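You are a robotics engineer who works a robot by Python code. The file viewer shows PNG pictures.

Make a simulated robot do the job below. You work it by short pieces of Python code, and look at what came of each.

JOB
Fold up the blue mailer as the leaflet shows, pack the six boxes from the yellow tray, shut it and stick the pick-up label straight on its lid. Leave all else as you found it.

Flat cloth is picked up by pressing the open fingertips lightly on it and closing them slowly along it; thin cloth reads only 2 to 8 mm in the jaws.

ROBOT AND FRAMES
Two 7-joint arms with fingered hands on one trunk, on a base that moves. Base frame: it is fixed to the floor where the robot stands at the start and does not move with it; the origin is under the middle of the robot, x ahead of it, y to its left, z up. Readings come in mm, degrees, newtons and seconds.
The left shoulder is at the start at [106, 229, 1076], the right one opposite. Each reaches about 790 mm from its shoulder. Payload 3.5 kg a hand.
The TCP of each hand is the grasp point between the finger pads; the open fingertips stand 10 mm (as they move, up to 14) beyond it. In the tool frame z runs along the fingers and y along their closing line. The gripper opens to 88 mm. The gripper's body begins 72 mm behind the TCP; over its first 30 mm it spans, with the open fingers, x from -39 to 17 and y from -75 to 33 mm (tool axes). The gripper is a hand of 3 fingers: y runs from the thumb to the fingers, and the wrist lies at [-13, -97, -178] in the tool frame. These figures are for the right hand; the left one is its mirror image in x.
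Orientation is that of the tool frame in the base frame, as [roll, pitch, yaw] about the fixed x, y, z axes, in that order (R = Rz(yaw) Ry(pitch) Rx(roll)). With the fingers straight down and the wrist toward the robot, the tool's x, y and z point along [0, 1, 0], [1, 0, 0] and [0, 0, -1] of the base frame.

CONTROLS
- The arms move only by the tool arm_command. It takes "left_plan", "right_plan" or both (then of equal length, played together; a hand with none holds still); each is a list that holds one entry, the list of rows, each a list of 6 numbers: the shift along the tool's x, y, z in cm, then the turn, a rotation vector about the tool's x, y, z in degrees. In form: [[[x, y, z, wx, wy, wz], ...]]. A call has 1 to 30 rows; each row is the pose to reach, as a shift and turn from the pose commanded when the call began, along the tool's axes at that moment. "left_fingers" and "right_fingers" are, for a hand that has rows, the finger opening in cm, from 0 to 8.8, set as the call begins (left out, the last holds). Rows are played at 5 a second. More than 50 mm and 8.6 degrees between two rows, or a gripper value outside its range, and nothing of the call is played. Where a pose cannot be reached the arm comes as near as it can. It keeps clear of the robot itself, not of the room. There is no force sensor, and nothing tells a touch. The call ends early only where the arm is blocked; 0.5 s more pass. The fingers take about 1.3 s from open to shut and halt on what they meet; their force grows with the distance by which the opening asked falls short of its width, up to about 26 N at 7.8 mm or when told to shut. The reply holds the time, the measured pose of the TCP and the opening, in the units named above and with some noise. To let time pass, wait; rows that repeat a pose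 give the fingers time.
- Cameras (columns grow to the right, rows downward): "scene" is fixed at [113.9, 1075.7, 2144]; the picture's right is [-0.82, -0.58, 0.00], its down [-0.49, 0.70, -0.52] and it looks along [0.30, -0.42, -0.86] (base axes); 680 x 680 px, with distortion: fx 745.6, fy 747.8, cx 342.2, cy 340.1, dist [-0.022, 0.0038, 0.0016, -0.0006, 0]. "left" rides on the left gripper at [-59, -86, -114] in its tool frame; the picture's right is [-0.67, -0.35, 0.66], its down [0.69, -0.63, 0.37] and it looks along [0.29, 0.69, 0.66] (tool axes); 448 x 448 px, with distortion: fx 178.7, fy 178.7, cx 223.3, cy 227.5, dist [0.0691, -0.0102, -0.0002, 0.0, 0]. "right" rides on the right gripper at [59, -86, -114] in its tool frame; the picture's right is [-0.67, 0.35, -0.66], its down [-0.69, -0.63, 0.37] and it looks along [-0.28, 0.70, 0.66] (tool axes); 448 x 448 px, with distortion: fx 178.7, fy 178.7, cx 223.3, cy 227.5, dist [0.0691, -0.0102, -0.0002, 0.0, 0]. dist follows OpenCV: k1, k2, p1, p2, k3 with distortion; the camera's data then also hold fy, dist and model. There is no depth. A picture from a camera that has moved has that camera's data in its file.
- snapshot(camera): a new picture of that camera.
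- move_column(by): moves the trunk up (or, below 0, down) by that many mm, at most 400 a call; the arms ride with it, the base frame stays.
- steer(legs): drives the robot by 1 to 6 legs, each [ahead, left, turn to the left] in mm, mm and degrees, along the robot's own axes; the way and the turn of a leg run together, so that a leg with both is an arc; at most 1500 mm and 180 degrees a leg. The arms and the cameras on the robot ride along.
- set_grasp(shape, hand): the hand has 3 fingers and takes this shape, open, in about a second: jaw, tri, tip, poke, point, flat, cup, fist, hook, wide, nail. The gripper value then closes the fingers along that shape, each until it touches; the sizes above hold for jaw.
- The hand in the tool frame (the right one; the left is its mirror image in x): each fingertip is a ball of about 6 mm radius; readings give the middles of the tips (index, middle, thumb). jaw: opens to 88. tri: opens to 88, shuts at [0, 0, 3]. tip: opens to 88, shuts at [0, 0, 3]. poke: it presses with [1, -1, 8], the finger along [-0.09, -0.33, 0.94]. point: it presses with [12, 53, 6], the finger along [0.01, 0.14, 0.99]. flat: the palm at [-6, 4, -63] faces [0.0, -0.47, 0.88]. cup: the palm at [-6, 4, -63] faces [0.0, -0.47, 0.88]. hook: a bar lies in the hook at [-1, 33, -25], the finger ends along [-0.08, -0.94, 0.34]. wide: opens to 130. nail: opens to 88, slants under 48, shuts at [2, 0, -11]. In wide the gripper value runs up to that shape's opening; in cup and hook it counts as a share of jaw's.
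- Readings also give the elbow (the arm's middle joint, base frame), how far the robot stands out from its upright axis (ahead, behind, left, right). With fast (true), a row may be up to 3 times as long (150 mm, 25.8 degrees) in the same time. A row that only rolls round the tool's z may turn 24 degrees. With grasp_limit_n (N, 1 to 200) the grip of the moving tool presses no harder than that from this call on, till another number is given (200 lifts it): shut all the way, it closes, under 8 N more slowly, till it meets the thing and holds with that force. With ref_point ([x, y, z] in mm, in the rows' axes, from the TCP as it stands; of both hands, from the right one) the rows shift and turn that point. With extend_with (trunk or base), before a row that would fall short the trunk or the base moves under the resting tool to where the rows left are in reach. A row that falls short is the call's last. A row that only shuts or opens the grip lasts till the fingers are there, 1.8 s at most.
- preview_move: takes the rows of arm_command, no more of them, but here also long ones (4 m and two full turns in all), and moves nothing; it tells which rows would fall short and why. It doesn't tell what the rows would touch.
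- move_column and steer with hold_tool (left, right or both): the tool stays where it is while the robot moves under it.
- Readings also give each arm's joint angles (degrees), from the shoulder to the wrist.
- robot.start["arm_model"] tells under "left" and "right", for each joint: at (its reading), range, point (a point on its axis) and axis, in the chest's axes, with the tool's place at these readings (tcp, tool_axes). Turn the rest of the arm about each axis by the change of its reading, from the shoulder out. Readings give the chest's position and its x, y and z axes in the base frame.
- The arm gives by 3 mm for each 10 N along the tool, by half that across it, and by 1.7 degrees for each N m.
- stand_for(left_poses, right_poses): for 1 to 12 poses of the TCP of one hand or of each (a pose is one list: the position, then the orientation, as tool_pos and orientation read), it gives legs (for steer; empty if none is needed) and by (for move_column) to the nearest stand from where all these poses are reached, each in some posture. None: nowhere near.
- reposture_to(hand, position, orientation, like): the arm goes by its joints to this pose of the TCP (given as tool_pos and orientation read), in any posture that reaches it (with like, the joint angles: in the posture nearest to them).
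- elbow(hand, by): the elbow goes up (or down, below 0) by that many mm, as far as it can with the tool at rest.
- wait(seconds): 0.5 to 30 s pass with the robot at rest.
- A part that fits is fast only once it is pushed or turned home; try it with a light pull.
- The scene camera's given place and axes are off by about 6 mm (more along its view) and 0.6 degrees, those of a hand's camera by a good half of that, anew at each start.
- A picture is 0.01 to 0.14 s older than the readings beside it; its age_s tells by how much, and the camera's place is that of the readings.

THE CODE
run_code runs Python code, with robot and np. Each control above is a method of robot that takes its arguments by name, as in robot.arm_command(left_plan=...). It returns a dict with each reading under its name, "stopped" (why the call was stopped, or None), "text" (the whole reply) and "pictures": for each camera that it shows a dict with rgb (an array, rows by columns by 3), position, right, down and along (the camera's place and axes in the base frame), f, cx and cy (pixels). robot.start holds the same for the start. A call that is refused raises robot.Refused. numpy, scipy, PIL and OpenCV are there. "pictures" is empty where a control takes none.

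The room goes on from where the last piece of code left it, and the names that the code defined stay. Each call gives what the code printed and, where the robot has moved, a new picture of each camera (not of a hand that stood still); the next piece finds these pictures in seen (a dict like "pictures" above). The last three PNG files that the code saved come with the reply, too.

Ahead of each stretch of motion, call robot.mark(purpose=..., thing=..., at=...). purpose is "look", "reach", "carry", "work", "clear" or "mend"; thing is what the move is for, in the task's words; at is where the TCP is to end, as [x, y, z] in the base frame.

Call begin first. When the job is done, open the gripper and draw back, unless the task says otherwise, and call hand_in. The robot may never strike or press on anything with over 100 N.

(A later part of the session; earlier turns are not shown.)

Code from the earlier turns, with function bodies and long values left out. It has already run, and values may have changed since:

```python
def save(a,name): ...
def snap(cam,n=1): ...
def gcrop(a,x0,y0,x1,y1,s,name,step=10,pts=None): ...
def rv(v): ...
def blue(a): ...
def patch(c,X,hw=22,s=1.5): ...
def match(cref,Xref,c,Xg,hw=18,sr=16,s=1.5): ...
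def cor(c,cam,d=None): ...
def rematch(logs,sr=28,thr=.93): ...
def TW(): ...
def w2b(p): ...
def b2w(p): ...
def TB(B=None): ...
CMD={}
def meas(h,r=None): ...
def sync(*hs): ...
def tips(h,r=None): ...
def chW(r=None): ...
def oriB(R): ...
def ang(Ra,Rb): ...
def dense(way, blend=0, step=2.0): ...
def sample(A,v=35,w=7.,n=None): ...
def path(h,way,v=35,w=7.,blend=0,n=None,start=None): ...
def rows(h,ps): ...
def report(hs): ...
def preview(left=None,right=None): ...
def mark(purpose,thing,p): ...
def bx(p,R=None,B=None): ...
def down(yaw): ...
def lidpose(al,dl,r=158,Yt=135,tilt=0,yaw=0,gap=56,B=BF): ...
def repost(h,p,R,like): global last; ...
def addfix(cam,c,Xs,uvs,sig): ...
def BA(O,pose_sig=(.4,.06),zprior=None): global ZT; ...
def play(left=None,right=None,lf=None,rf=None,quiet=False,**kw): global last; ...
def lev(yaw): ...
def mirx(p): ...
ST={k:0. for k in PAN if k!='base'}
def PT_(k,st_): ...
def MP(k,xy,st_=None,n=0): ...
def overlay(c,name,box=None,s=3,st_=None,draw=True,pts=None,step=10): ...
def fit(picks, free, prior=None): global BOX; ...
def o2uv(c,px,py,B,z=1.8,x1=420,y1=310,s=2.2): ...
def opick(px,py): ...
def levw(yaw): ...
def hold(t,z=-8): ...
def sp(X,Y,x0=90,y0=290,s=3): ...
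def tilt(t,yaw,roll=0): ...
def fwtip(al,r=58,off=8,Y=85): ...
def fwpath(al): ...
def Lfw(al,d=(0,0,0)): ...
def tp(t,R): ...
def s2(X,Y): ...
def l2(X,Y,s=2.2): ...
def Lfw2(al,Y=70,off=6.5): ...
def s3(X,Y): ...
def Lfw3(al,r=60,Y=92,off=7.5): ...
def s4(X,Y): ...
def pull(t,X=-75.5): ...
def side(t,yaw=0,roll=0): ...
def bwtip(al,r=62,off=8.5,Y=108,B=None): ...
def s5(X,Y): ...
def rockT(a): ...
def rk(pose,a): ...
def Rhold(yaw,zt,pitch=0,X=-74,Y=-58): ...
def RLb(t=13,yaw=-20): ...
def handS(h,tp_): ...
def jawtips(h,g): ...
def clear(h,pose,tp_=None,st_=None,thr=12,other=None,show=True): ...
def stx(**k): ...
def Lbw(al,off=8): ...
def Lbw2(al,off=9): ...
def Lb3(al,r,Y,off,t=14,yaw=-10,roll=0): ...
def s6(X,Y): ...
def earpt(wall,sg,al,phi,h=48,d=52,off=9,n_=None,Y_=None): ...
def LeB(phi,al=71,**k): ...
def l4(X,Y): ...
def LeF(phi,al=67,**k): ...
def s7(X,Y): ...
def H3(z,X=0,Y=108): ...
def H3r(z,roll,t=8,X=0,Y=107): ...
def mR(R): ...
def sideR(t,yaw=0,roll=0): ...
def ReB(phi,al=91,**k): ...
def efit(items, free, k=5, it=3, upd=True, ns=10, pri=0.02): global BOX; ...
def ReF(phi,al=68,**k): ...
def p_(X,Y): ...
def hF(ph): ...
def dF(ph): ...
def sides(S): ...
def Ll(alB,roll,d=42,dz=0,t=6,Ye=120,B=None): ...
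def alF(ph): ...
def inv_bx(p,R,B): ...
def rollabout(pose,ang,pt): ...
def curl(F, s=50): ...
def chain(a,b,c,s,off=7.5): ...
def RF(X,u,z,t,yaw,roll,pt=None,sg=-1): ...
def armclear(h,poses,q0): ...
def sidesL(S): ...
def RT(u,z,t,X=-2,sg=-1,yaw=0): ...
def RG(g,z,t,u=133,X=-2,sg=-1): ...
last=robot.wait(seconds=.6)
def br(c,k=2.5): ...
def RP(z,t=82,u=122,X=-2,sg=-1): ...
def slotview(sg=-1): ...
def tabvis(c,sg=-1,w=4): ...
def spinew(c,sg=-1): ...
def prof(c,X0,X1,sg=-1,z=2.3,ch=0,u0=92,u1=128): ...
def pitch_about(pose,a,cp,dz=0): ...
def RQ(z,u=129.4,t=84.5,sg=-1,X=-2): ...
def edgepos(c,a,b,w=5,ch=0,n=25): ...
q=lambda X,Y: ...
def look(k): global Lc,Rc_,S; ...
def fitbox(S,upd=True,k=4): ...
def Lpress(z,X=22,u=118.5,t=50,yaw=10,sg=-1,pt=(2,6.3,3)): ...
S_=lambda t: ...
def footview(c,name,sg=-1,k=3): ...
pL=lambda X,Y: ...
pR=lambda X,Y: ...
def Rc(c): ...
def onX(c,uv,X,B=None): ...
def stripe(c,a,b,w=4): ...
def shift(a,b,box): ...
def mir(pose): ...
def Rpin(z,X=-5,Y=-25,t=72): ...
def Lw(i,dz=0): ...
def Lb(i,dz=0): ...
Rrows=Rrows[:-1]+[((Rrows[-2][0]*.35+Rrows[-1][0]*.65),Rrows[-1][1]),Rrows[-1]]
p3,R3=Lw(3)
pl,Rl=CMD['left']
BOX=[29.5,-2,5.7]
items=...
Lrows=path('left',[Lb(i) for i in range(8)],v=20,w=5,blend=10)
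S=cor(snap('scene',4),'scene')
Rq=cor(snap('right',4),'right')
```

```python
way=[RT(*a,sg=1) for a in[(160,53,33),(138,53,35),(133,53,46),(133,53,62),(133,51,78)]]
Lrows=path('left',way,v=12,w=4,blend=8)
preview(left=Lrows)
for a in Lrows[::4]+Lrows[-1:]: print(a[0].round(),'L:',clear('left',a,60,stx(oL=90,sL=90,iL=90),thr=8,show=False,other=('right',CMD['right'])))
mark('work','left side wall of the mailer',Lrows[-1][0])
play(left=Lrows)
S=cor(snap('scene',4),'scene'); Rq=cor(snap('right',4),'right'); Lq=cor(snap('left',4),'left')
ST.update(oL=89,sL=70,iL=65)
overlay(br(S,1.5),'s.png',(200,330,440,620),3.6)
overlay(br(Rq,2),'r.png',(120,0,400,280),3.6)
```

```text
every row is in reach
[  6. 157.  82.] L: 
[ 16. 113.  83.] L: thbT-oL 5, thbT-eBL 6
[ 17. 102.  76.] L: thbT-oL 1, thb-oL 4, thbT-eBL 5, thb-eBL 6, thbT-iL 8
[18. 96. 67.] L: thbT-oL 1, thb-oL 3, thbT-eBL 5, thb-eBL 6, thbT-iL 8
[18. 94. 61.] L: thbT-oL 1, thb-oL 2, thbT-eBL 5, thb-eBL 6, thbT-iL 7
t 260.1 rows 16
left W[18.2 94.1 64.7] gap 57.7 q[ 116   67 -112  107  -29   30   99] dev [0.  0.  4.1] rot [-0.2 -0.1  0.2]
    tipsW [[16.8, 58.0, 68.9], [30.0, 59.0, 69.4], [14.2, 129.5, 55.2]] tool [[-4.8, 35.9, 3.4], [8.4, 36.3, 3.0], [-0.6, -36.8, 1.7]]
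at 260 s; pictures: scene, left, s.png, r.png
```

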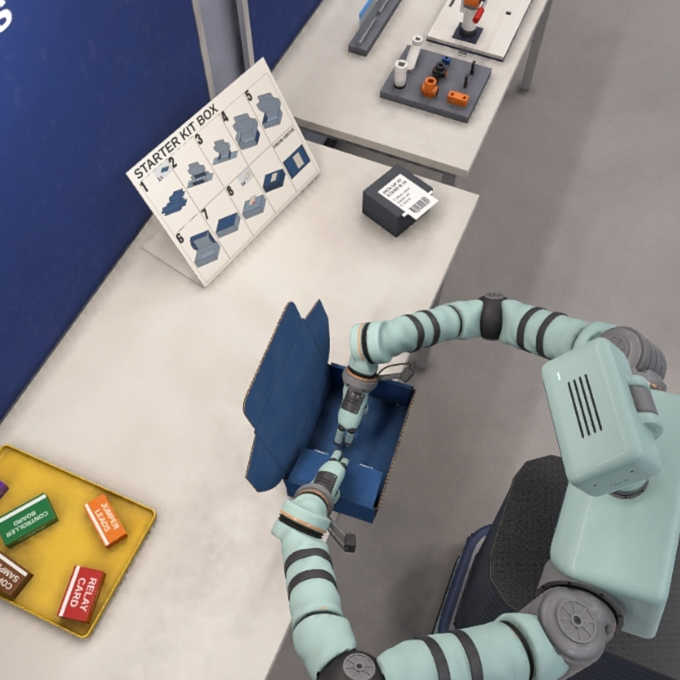

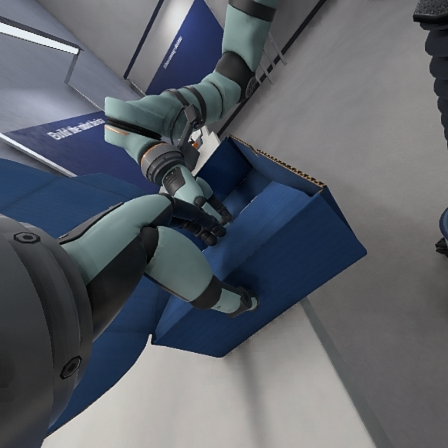

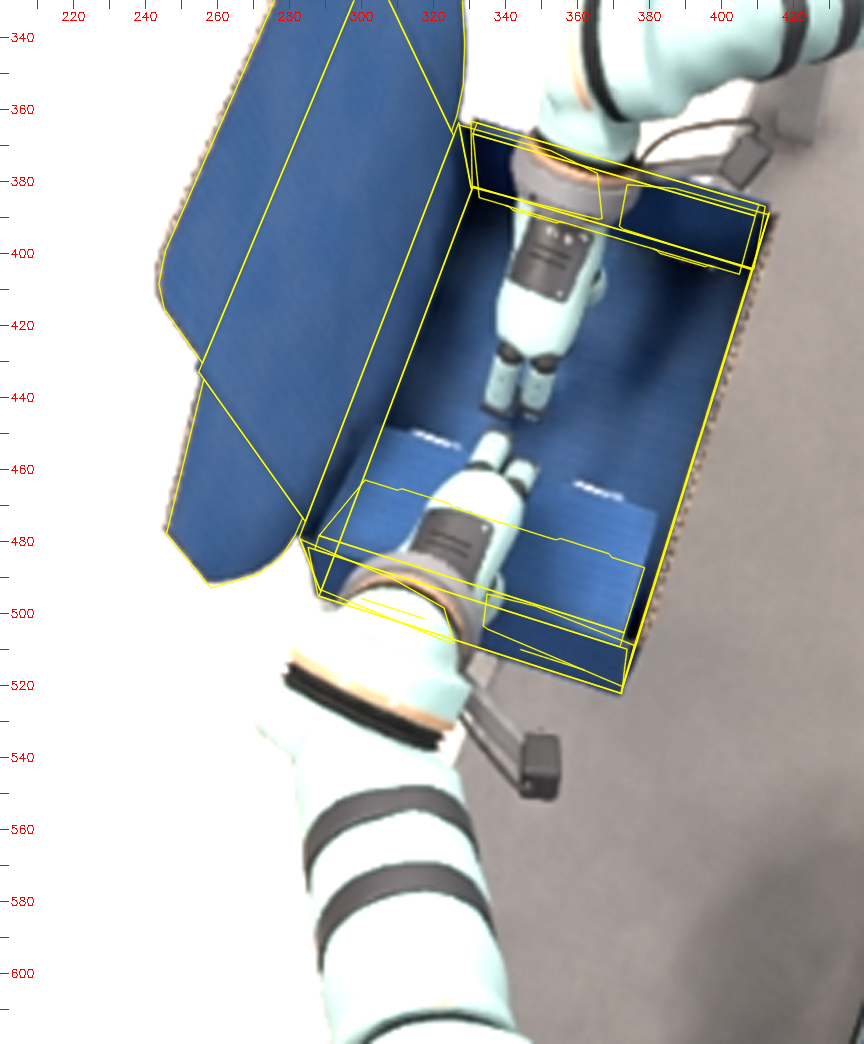

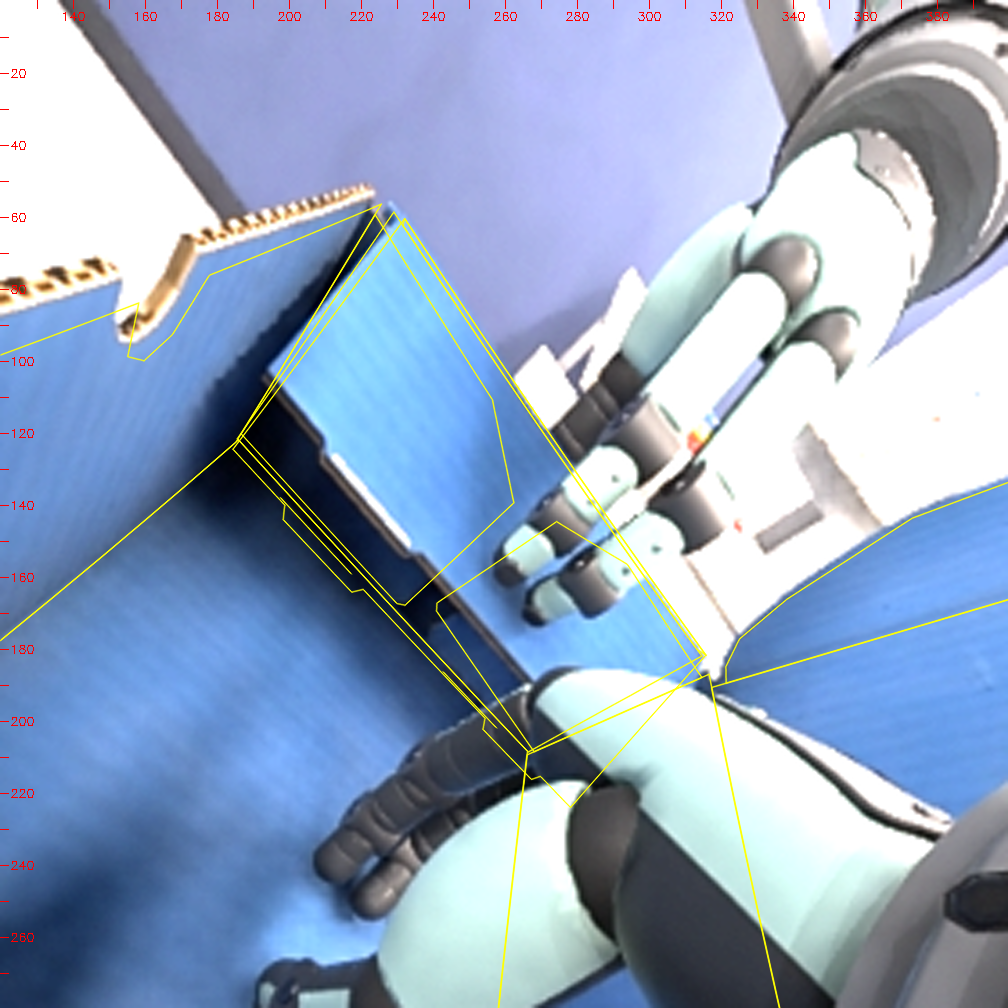

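```python
Lrows=path('left',[RG(34,40,85,sg=1)],n=6)
preview(left=Lrows)
mark('work','left side wall of the mailer',Lrows[-1][0])
play(left=Lrows,lf=34,grasp_limit_n=10)
S=cor(snap('scene',4),'scene'); Rq=cor(snap('right',4),'right'); Lq=cor(snap('left',4),'left')
ST.update(oL=89,sL=70,iL=75)
overlay(br(Rq,2),'r.png',(120,0,400,280),3.6)
print([inv_bx(t,np.eye(3),BOX)[0].round(1) for t in tips('left')])
```

```text
every row is in reach
t 261.8 rows 6
left W[ 17.6 106.5  46.7] gap 39.8 q[ 121   64 -120  106  -33   30  104] dev [0.5 0.4 2.6] rot [-0.   0.2  0.2]
    tipsW [[15.1, 79.9, 46.2], [29.1, 80.5, 46.0], [15.3, 130.2, 42.4]] tool [[-5.0, 26.1, 2.8], [9.0, 26.8, 3.0], [0.0, -24.1, 2.2]]
[array([-6.4, 84. , 46.2]), array([ 7.6, 83.4, 46. ]), array([ -1.6, 134.1,  42.4])]
at 263 s; pictures: scene, left, r.png
```

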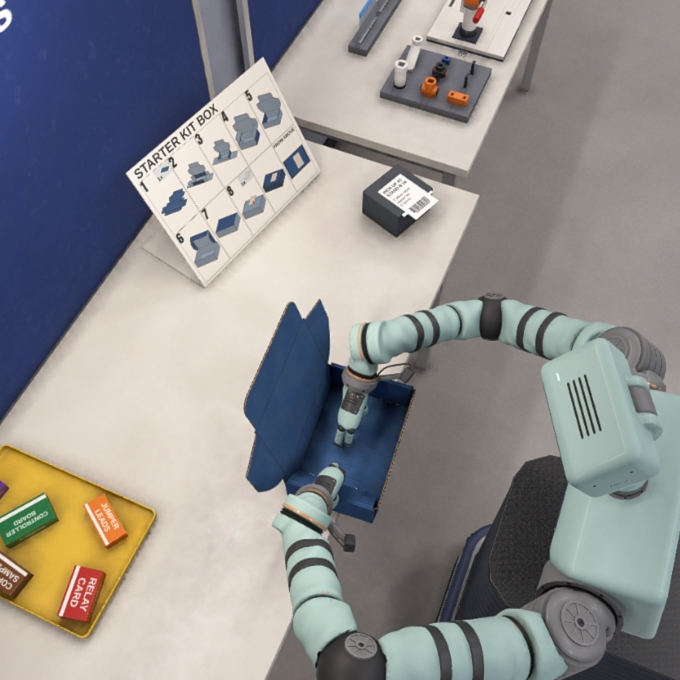

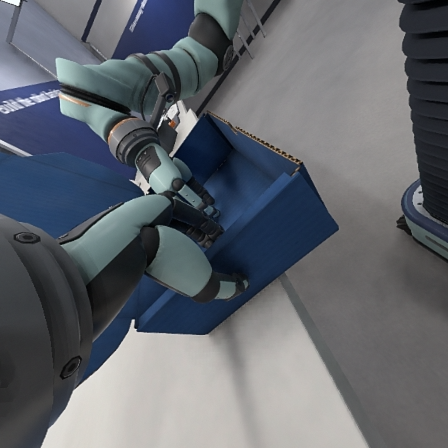

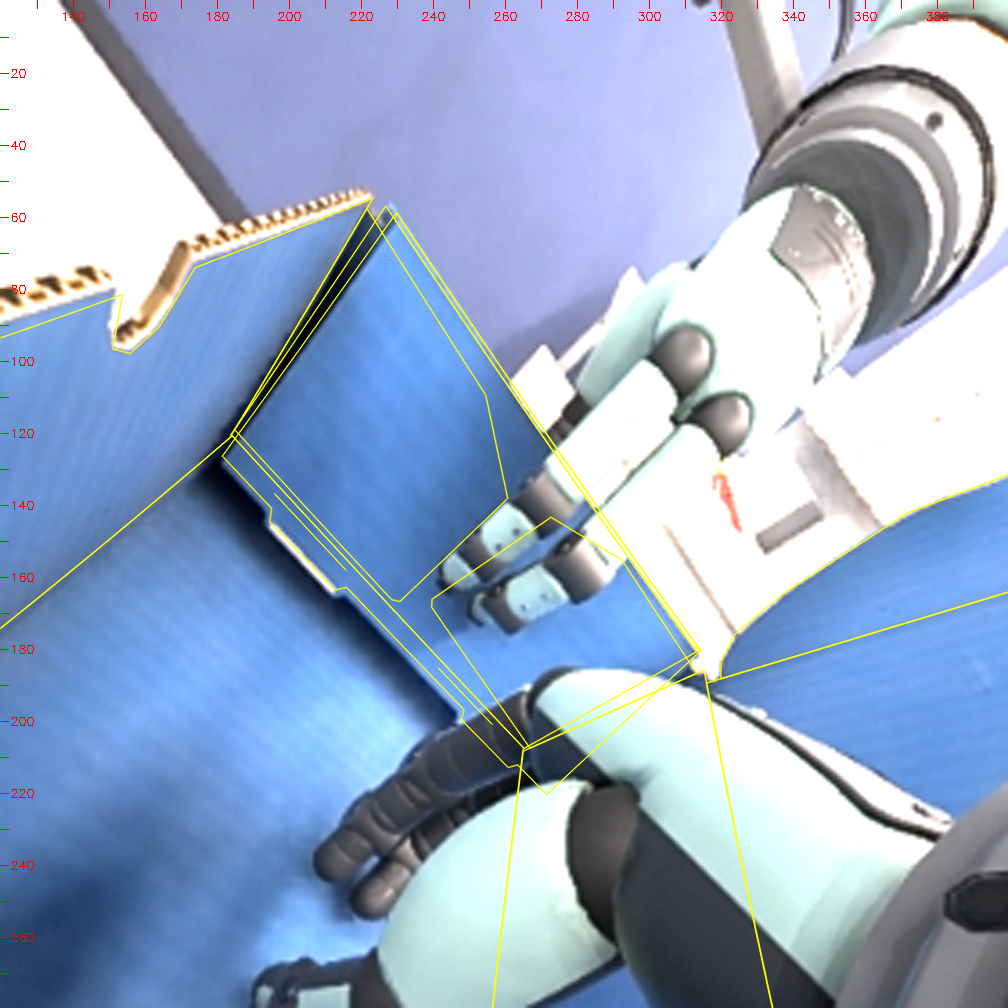

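```python
Lrows=path('left',[RG(16,17,88,X=-20,sg=1)],n=8)
preview(left=Lrows)
mark('work','left side wall of the mailer',Lrows[-1][0])
play(left=Lrows,lf=16,grasp_limit_n=9)
S=cor(snap('scene',4),'scene'); Rq=cor(snap('right',6),'right'); Lq=cor(snap('left',6),'left')
ST.update(oL=89,sL=72,iL=105)
overlay(br(Rq,2),'r.png',(150,30,350,230),5,draw=False)
overlay(br(Lq,2),'l.png',(100,100,350,350),4)
print([inv_bx(t,np.eye(3),BOX)[0].round(1) for t in tips('left')])
```

```text
every row is in reach
t 264.7 rows 8
left W[ -0.8 110.8  27.2] gap 24.8 q[ 123   63 -124  110  -34   26  107] dev [ 0.8 -2.4  7.7] rot [-0.4 -0.1 -0. ]
    tipsW [[-4.6, 93.2, 25.0], [9.5, 93.3, 25.9], [-1.4, 125.8, 24.5]] tool [[-5.4, 17.1, 2.9], [8.7, 18.3, 2.0], [0.8, -15.1, 2.0]]
[array([-24.8,  99.1,  25. ]), array([-10.7,  97.9,  25.9]), array([-18.6, 131.3,  24.5])]
at 265 s; pictures: scene, left, r.png, l.png
```

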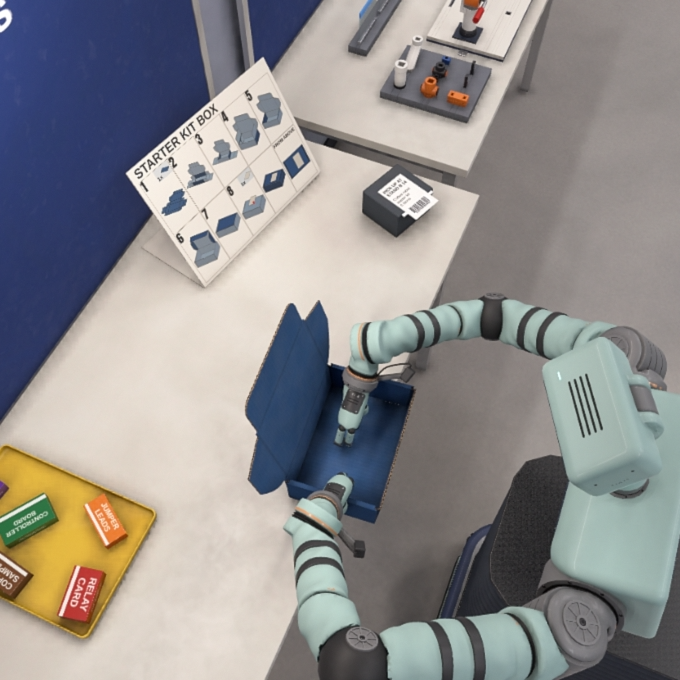

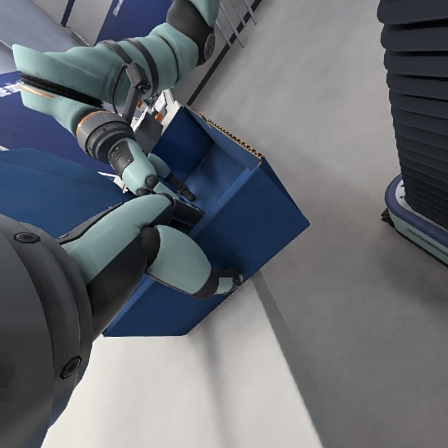

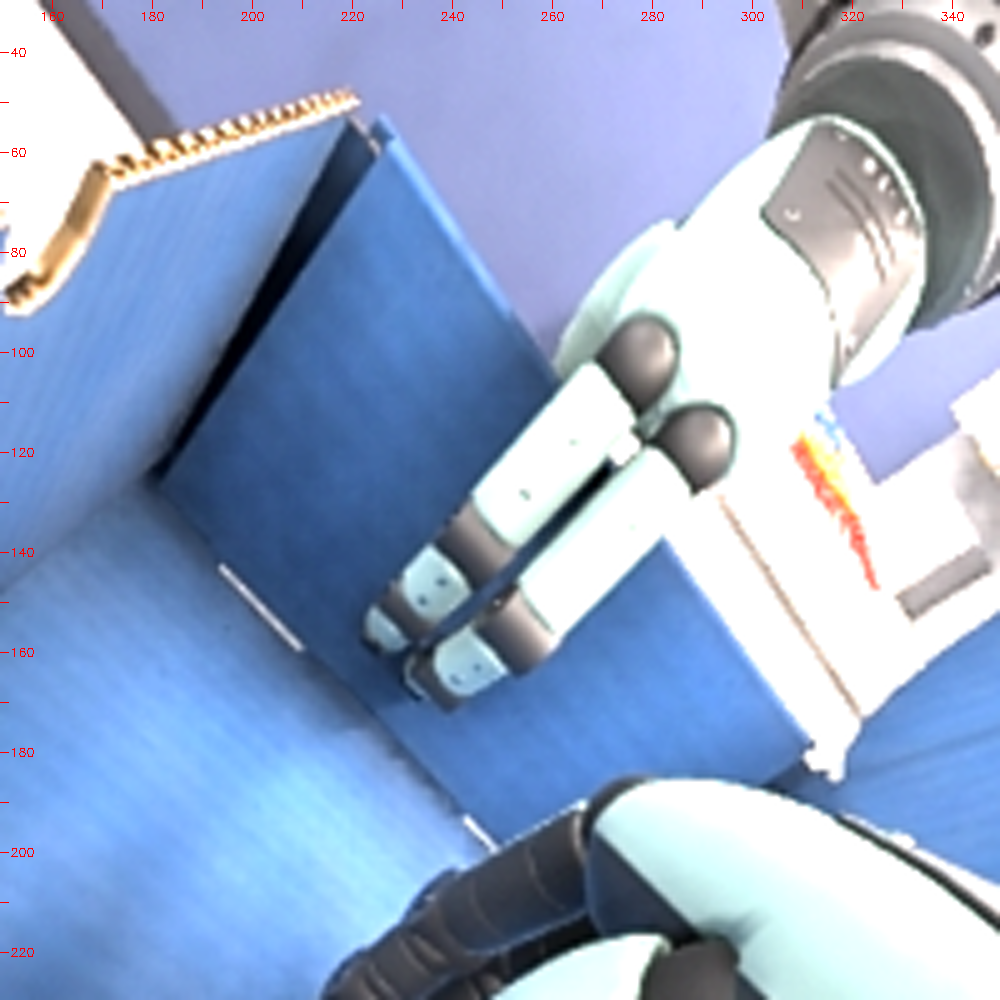

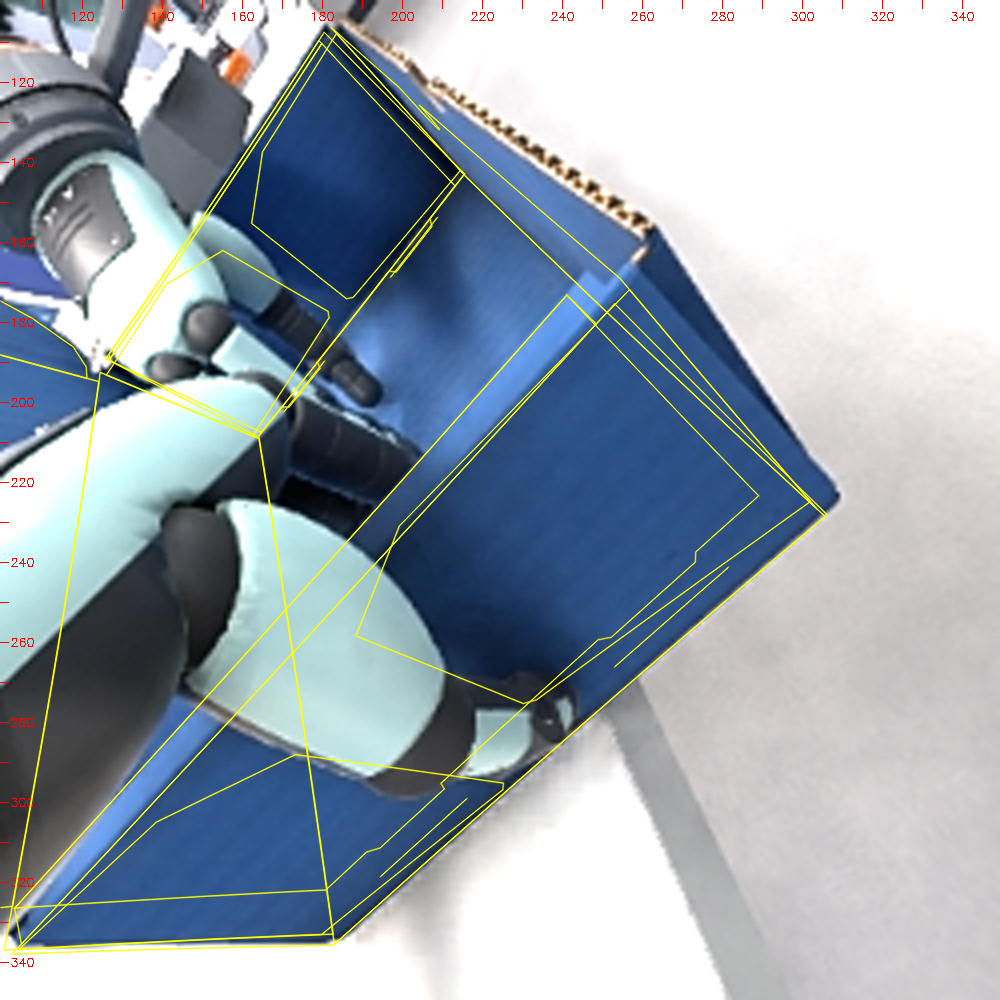

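```python
ST.update(front=85,x=28,th=6)
items=[(S,'tuck',(385,-85),(385,85),0),(S,'dR',(286,-180),(230,-180),0),(S,'dL',(286,180),(309,118),0),(S,'dL',(286,180),(230,180),0),(S,'dR',(286,-180),(309,-118),0),(S,'oR',(78,-200.5),(50,-200.5),-1.5),(S,'front',(-156.5,-110),(-156.5,-20),-1),
 (Lq,'oL',(-80,125),(-35,125),-1.5),(Lq,'oL',(0,125),(78,125),-1.5),(Lq,'oL',(82,128),(82,190),-1.5),(Lq,'eFL',(-90,122),(-152,122),-1.5)]
ST.update(eFL=90,eBL=90)
efit(items,['x','y','th','front','lid'],k=4)
overlay(br(Lq,2),'l.png',(100,100,350,350),4)
overlay(br(Rq,2),'r.png',(150,30,350,230),5)
overlay(br(S,1.5),'s.png',(200,280,440,560),3.6)
print([inv_bx(t,np.eye(3),BOX)[0].round(1) for t in tips('left')],inv_bx(*CMD['left'],BOX)[0])
```

```text
{'x': np.float64(26.1), 'y': np.float64(-4.5), 'th': np.float64(6.4), 'front': np.float64(88.5), 'lid': np.float64(-9.5)} res [ 0.1 -0.5  0.2 -0.   1.  -0.8 -0.2  0.1 -0.9 -0.1 -1.3]
[array([-19.7, 100.5,  25. ]), array([-5.6, 99. , 25.9]), array([-12.9, 132.6,  24.5])] [-14.51 120.09  19.5 ]
at 265 s; pictures: l.png, r.png, s.png
```

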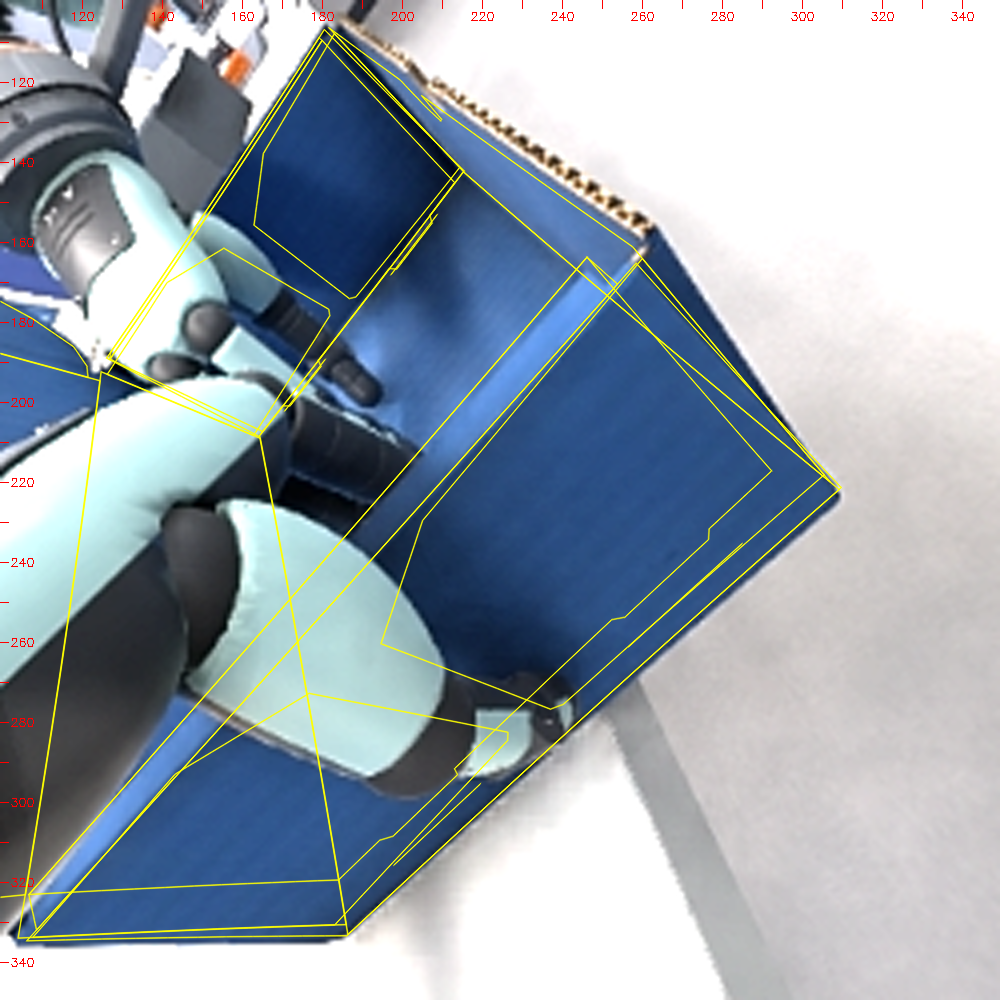

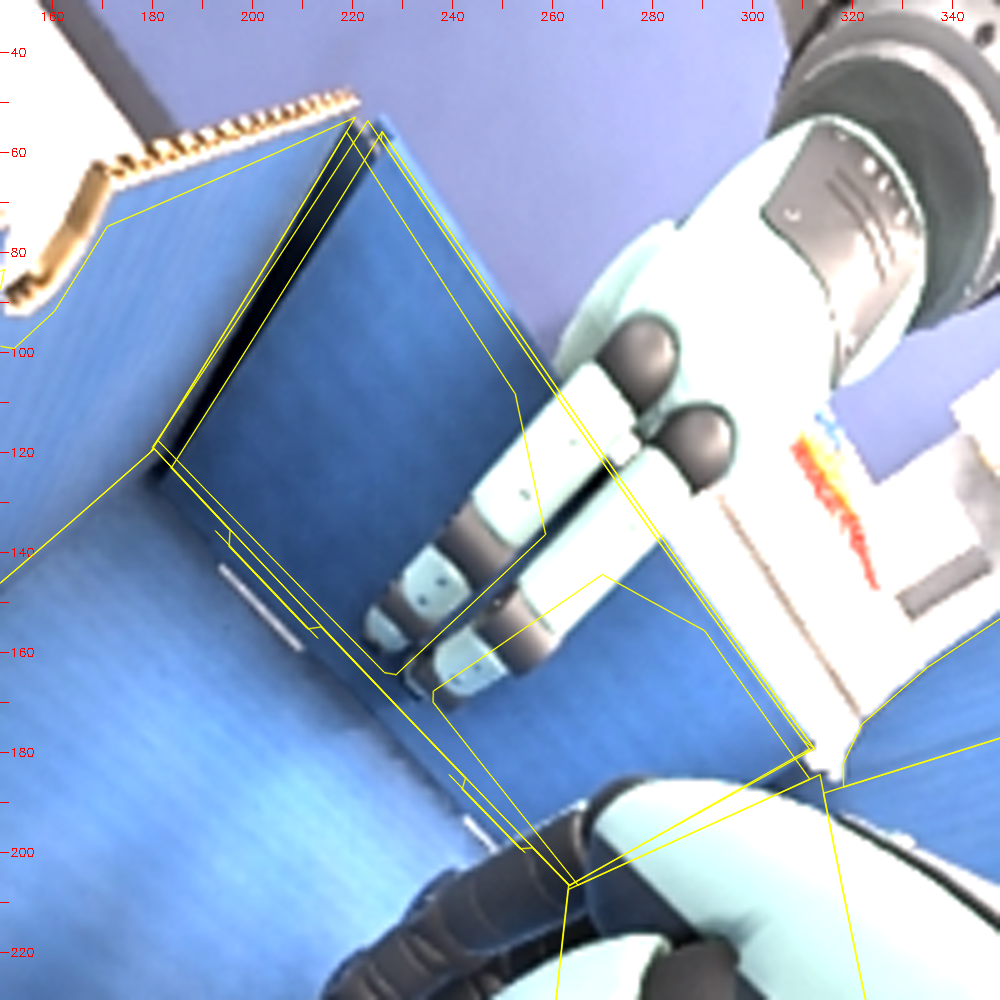

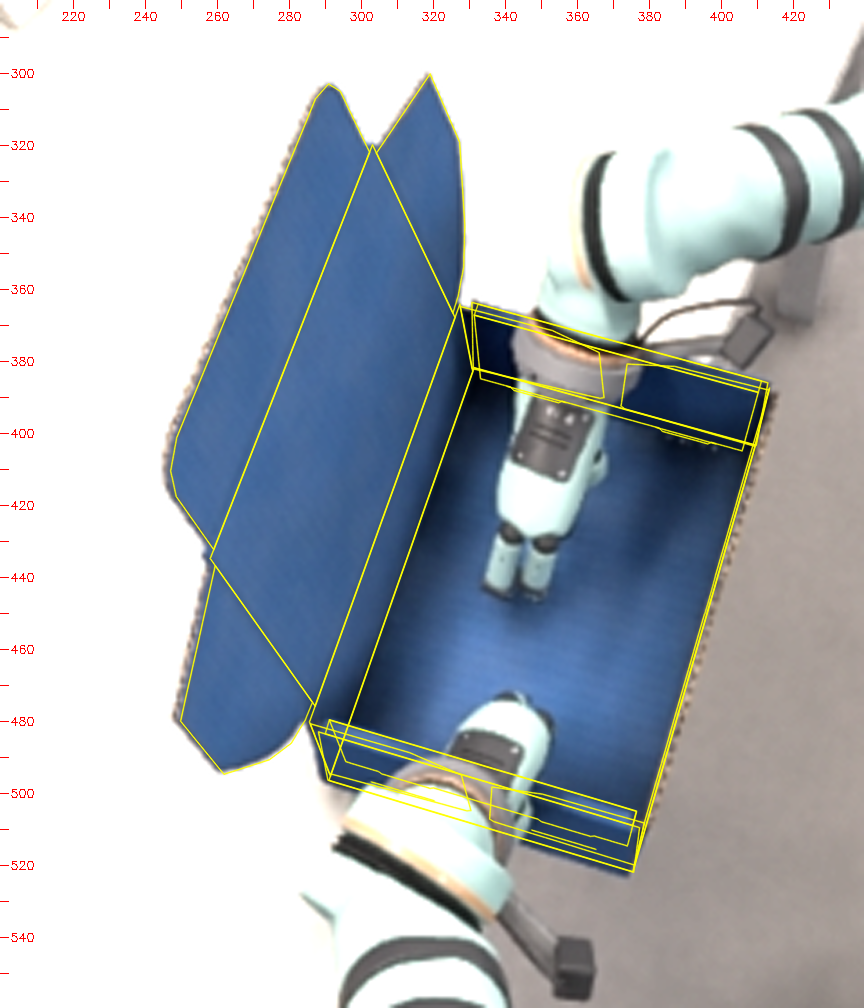

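```python
ST.update(y=-3.5,front=85); BOX=[ST['x'],ST['y'],ST['th']]
pl,Rl=CMD['left']; eY=rv([0,0,BOX[2]])@np.array([0,1.,0]); eX=rv([0,0,BOX[2]])@np.array([1,0.,0])
pL=pl+[0,0,5.5]+eY*1.5-eX*2
pr,Rr=CMD['right']
def RPs(z,u=118.5,X=36): return Lpress(z,X,u,62,6,1,(2,0,1.5))
wayR=[(pr+[0,0,30],Rr),Lpress(98,32,45,72,6,1,(2,0,1.5)),RPs(106,108),RPs(96)]
Rrows=[(pr,Rr)]*2+path('right',wayR,v=24,w=5,blend=20)
Lrows=path('left',[(pL,Rl)],n=3)
preview(left=(Lrows+[Lrows[-1]]*30)[:len(Rrows)],right=Rrows)
for i,b in enumerate(Rrows): print(i,b[0].round(),clear('right',b,0 if i>3 else 24,thr=15,show=False,other=('left',(pL+[0,0,2.5],Rl))))
print(armclear('right',Rrows[::3]+Rrows[-1:],np.array(last['right_joint angles'])))
print(inv_bx(*Rrows[-1],BOX)[0])
```

```text
every row is in reach
0 [ 37. -26.   9.] thbT-base -2, idxT-base -2, midT-base -2, thbT-table 0, thb-base 1, idxT-table 1, midT-table 1, idx-base 2, mid-base 2, thb-table 3, idx-table 5, mid-table 5
1 [ 37. -26.   9.] thbT-base -2, idxT-base -2, midT-base -2, thbT-table 0, thb-base 1, idxT-table 1, midT-table 1, idx-base 2, mid-base 2, thb-table 3, idx-table 5, mid-table 5
2 [ 37. -26.  21.] thbT-base 9, midT-base 10, idxT-base 10, thbT-table 12, thb-base 12, midT-table 13, idxT-table 13, idx-base 14, mid-base 14, thb-table 15
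3 [ 37. -22.  41.] 
4 [41. -6. 56.] 
5 [44. 11. 71.] 
6 [48. 29. 86.] 
7 [50. 48. 99.] idx-OTHER mid 36
8 [ 50.  71. 103.] idx-OTHER palm 25
9 [ 49.  93. 106.] idxT-OTHER palm 17
10 [ 47. 111. 102.] idx-OTHER palm 14
11 [ 47. 118.  97.] thbT-sL 8, thbT-iL 9, thb-sL 11, thb-iL 11, midT-sL 12, idxT-sL 12, idx-OTHER palm 13, midT-iL 13, idxT-iL 13, thbT-oL 14, thbT-eBL 14
[139, 161, 152, 135, 127]
[ 33.94 118.01  97.32]
at 265 s; pictures: scene
```

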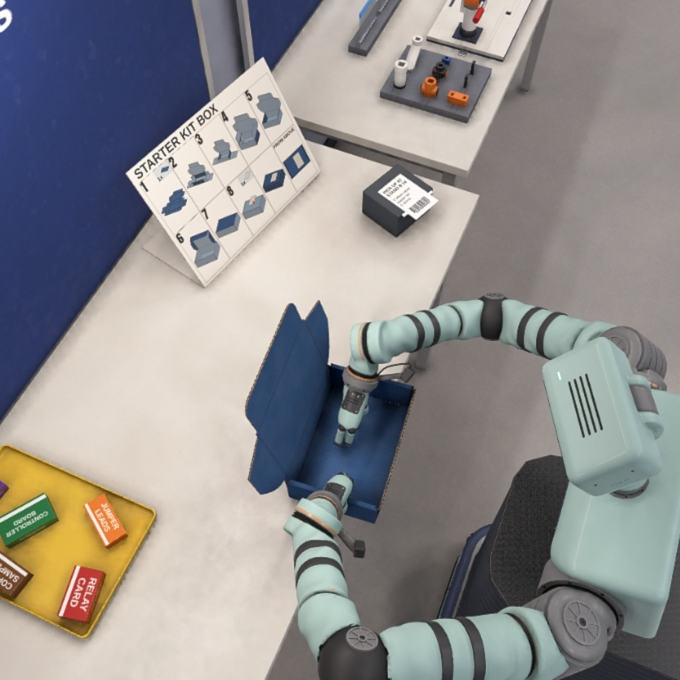

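```python
mark('work','left side wall of the mailer',pL)
play(left=Lrows,lf=12,grasp_limit_n=9)
Rrows=Rrows[2:]
mark('reach','left side wall of the mailer',Rrows[-1][0])
play(right=Rrows,rf=0,grasp_limit_n=200); report(['left'])
S=cor(snap('scene',4),'scene'); Rq=cor(snap('right',8),'right'); Lq=cor(snap('left',6),'left')
footview(Rq,'f.png',sg=1,k=3)
overlay(br(Rq,2.5),'r.png',(0,130,300,400),3.6)
print([inv_bx(t,np.eye(3),BOX)[0].round(1) for t in tips('left')]);print([inv_bx(t,np.eye(3),BOX)[0].round(1) for t in tips('right')])
```

```text
t 265.8 rows 3
left W[ -1.7 111.8  27.5] gap 24.3 q[ 123   63 -124  111  -34   26  107] dev [ 2.2 -2.7  2.5] rot [-0.3 -0.  -0.1]
    tipsW [[-5.5, 94.2, 25.2], [9.1, 94.5, 24.9], [-2.6, 126.6, 24.9]] tool [[-5.4, 17.1, 2.9], [9.2, 18.1, 3.3], [0.4, -14.9, 2.0]]
t 268.3 rows 10
right W[ 48.3 115.9  96.4] gap 0.0 q[ 68  17 -27  85 104 -79 -15] dev [ 1.6 -1.7 -1. ] rot [-0.1 -0.1  0.1]
    tipsW [[43.6, 113.4, 94.1], [59.3, 116.8, 94.4], [50.4, 117.4, 97.0]] tool [[4.7, -3.2, 0.8], [-11.0, -0.2, 2.1], [-2.1, 1.6, 0.1]]
left W[ -2.8 112.6  29. ] gap 24.9 q[ 123   64 -125  111  -35   26  107] dev [ 1.  -1.9  4. ] rot [-0.2  0.2 -0. ]
    tipsW [[-6.6, 95.0, 26.7], [7.8, 96.6, 27.1], [-5.9, 128.7, 26.9]] tool [[-5.4, 17.1, 2.9], [9.1, 16.9, 2.5], [-1.6, -16.3, 1.4]]
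[array([-21.6, 101.5,  26.7]), array([ -7.1, 101.5,  27.1]), array([-17.1, 134.9,  26.9])]
[array([ 30.4, 114.2,  94.1]), array([ 46.4, 115.8,  94.4]), array([ 37.6, 117.4,  97. ])]
at 276 s; pictures: scene, right, left, f.png, r.png
```

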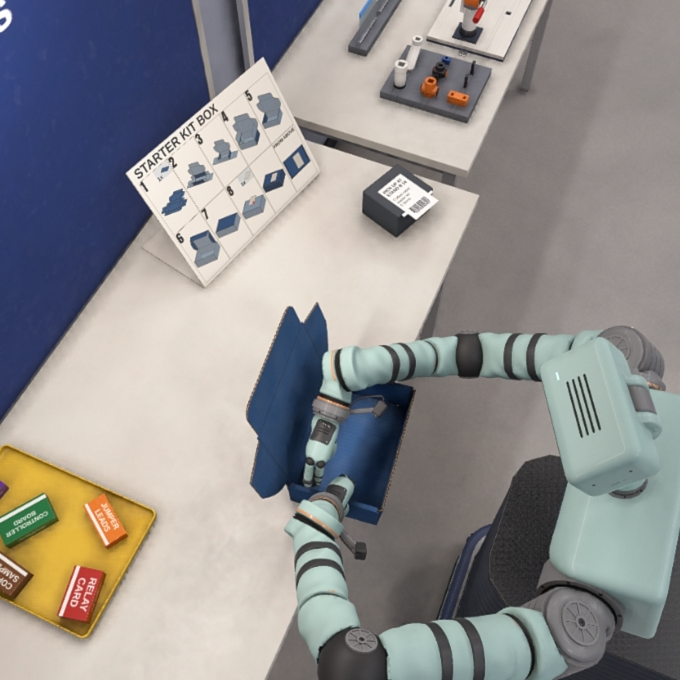

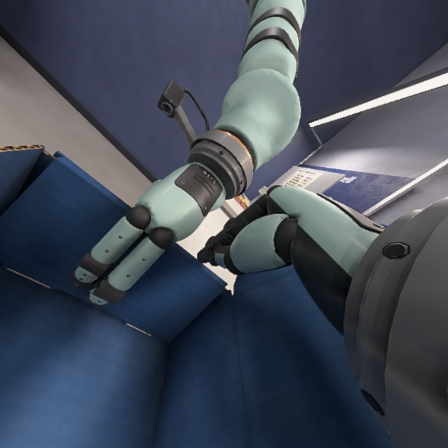

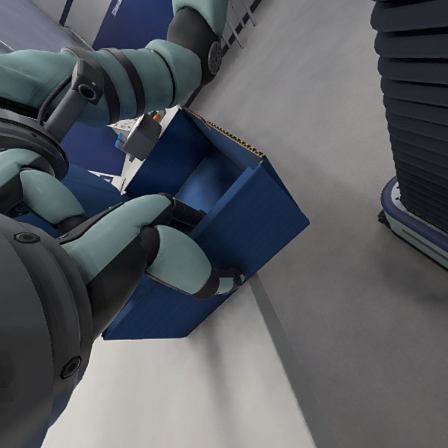

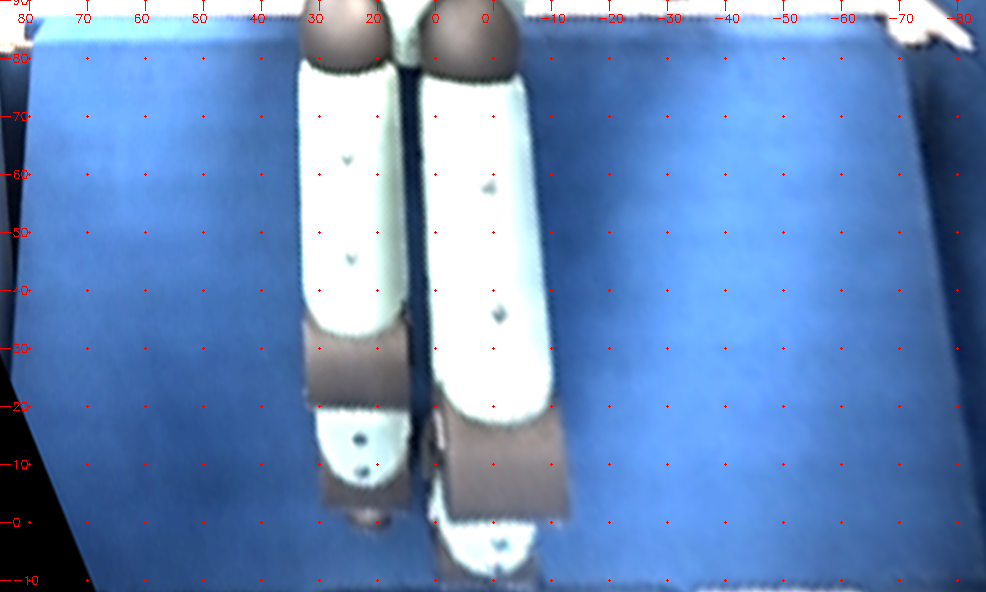

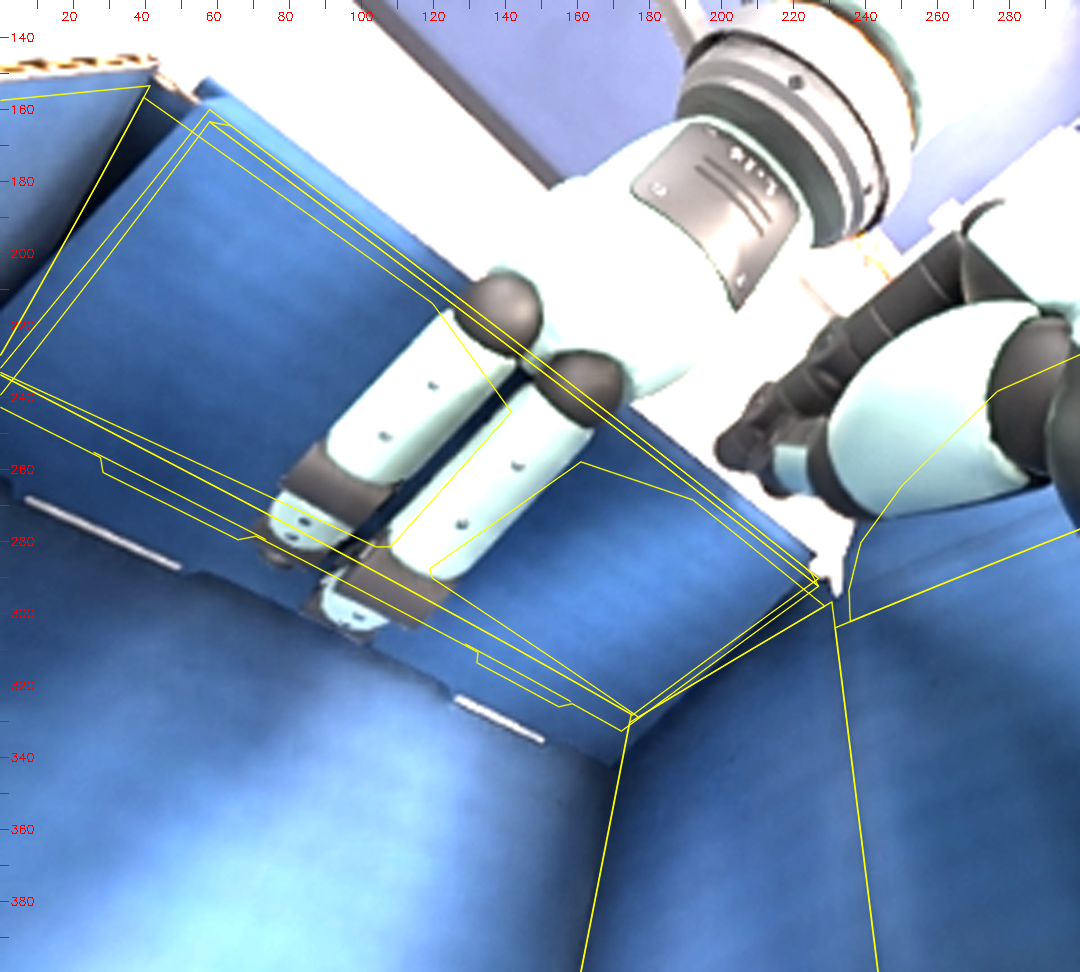

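```python
pr,Rr=CMD['right']; pl,Rl=CMD['left']
p1=pr+eY*4.5+[0,0,-2]; p2=pr+eY*4.5+[0,0,-7.5]
mark('work','left side wall of the mailer',p2)
play(right=[(p1,Rr),(p2+[0,0,1.5],Rr),(p2,Rr)])
play(left=[(pl+eY*1.5,Rl)]*6,lf=0,grasp_limit_n=24); report(['right'])
Rq=cor(snap('right',10),'right'); Lq=cor(snap('left',6),'left')
overlay(br(Rq,2.5),'r.png',(0,130,250,370),4.4,draw=False)
print([inv_bx(t,np.eye(3),BOX)[0].round(1) for t in tips('left')]);print([inv_bx(t,np.eye(3),BOX)[0].round(1) for t in tips('right')])
```

```text
t 277.8 rows 3
right W[ 46.7 120.5  90.2] gap 0.0 q[ 67  16 -27  85 103 -78 -16] dev [ 0.5 -1.5  0.3] rot [-0.1 -0.1  0.1]
    tipsW [[41.8, 117.5, 87.2], [56.9, 124.2, 87.9], [49.1, 125.1, 93.5]] tool [[4.9, -4.0, 1.2], [-10.2, 2.1, 3.7], [-2.4, 5.6, -0.8]]
t 279.8 rows 6
left W[ -3.4 115.6  25.8] gap 10.9 q[ 123   64 -125  111  -35   26  107] dev [ 0.6 -0.4  0.8] rot [-0.   0.2 -0. ]
    tipsW [[-7.5, 107.4, 23.5], [6.9, 107.4, 25.0], [-4.2, 124.0, 23.7]] tool [[-4.8, 7.7, 2.5], [9.5, 9.1, 1.0], [0.0, -8.5, 1.8]]
right W[ 47.  120.5  90.1] gap 0.0 q[ 67  16 -27  85 103 -78 -16] dev [ 0.8 -1.5  0.2] rot [-0.1 -0.1  0.1]
    tipsW [[43.2, 114.8, 87.7], [56.0, 118.0, 88.5], [47.7, 128.0, 97.1]] tool [[3.9, -6.1, -0.6], [-9.0, -3.0, 0.2], [-0.8, 9.9, -2.7]]
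[array([-21.1, 114. ,  23.5]), array([ -6.8, 112.3,  25. ]), array([-15.9, 130.1,  23.7])]
[array([ 30.1, 115.7,  87.7]), array([ 43.3, 117.5,  88.5]), array([ 36.1, 128.3,  97.1])]
at 282 s; pictures: scene, right, left, r.png
```

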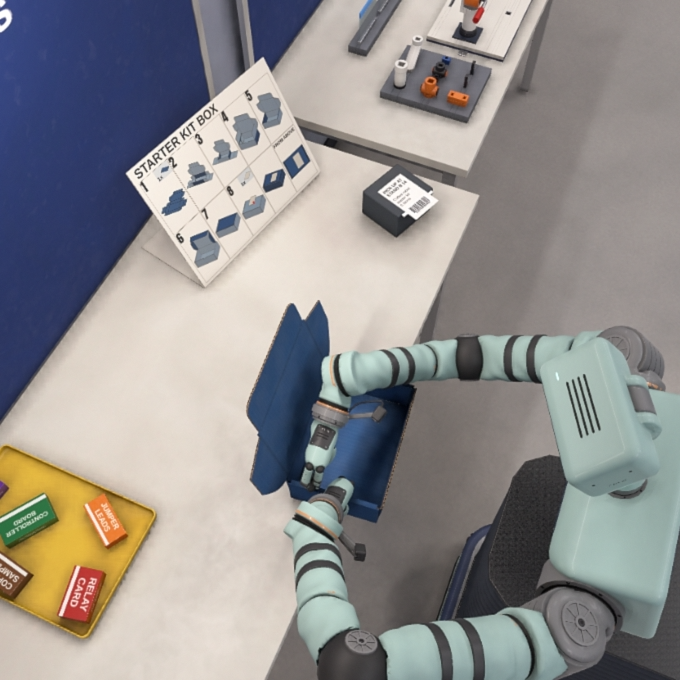

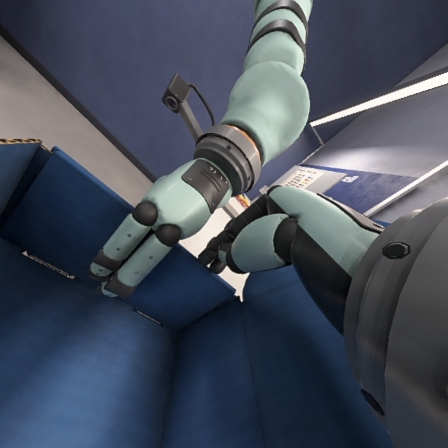

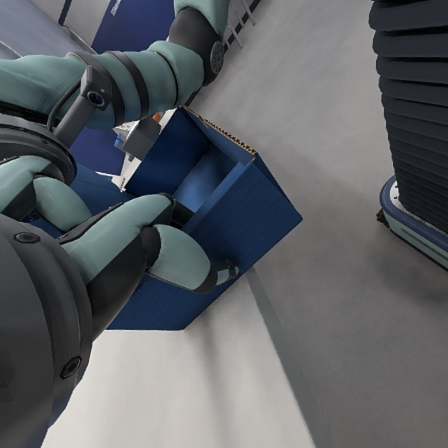

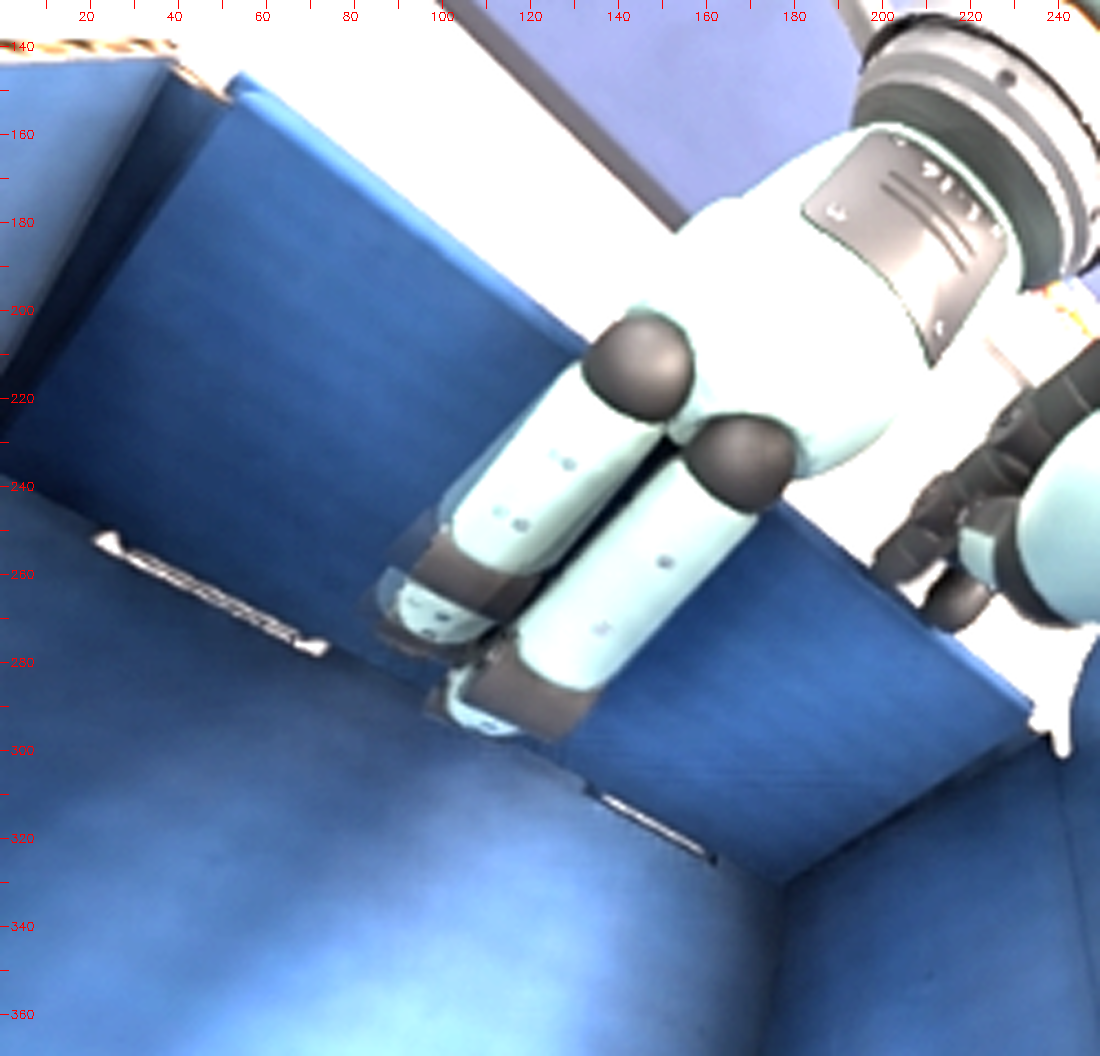

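```python
r_=robot.snapshot(camera='right'); print([k for k in r_.keys()])
if 'right_fingertips' in r_: print(r_['right_fingertips'],r_['left_fingertips'])
Ra=snap('right',12); La=snap('left',8)
A=[gcrop(br(Ra,3)['rgb'],15,245,80,285,11,'t.png'),gcrop(br(Ra,3)['rgb'],120,295,185,335,11,'t.png')]
B_=[gcrop(br(Ra,3)['rgb'],25,130,90,170,11,'t.png'),gcrop(br(Ra,2)['rgb'],180,245,245,285,11,'t.png')]
save(np.vstack([np.hstack(A),np.hstack(B_)]),'a.png')
gcrop(br(La,2.5)['rgb'],215,135,275,195,14,'t.png')
```

```text
['stopped', 'text', 'taken', 'pictures']
at 282 s; pictures: a.png, t.png
```

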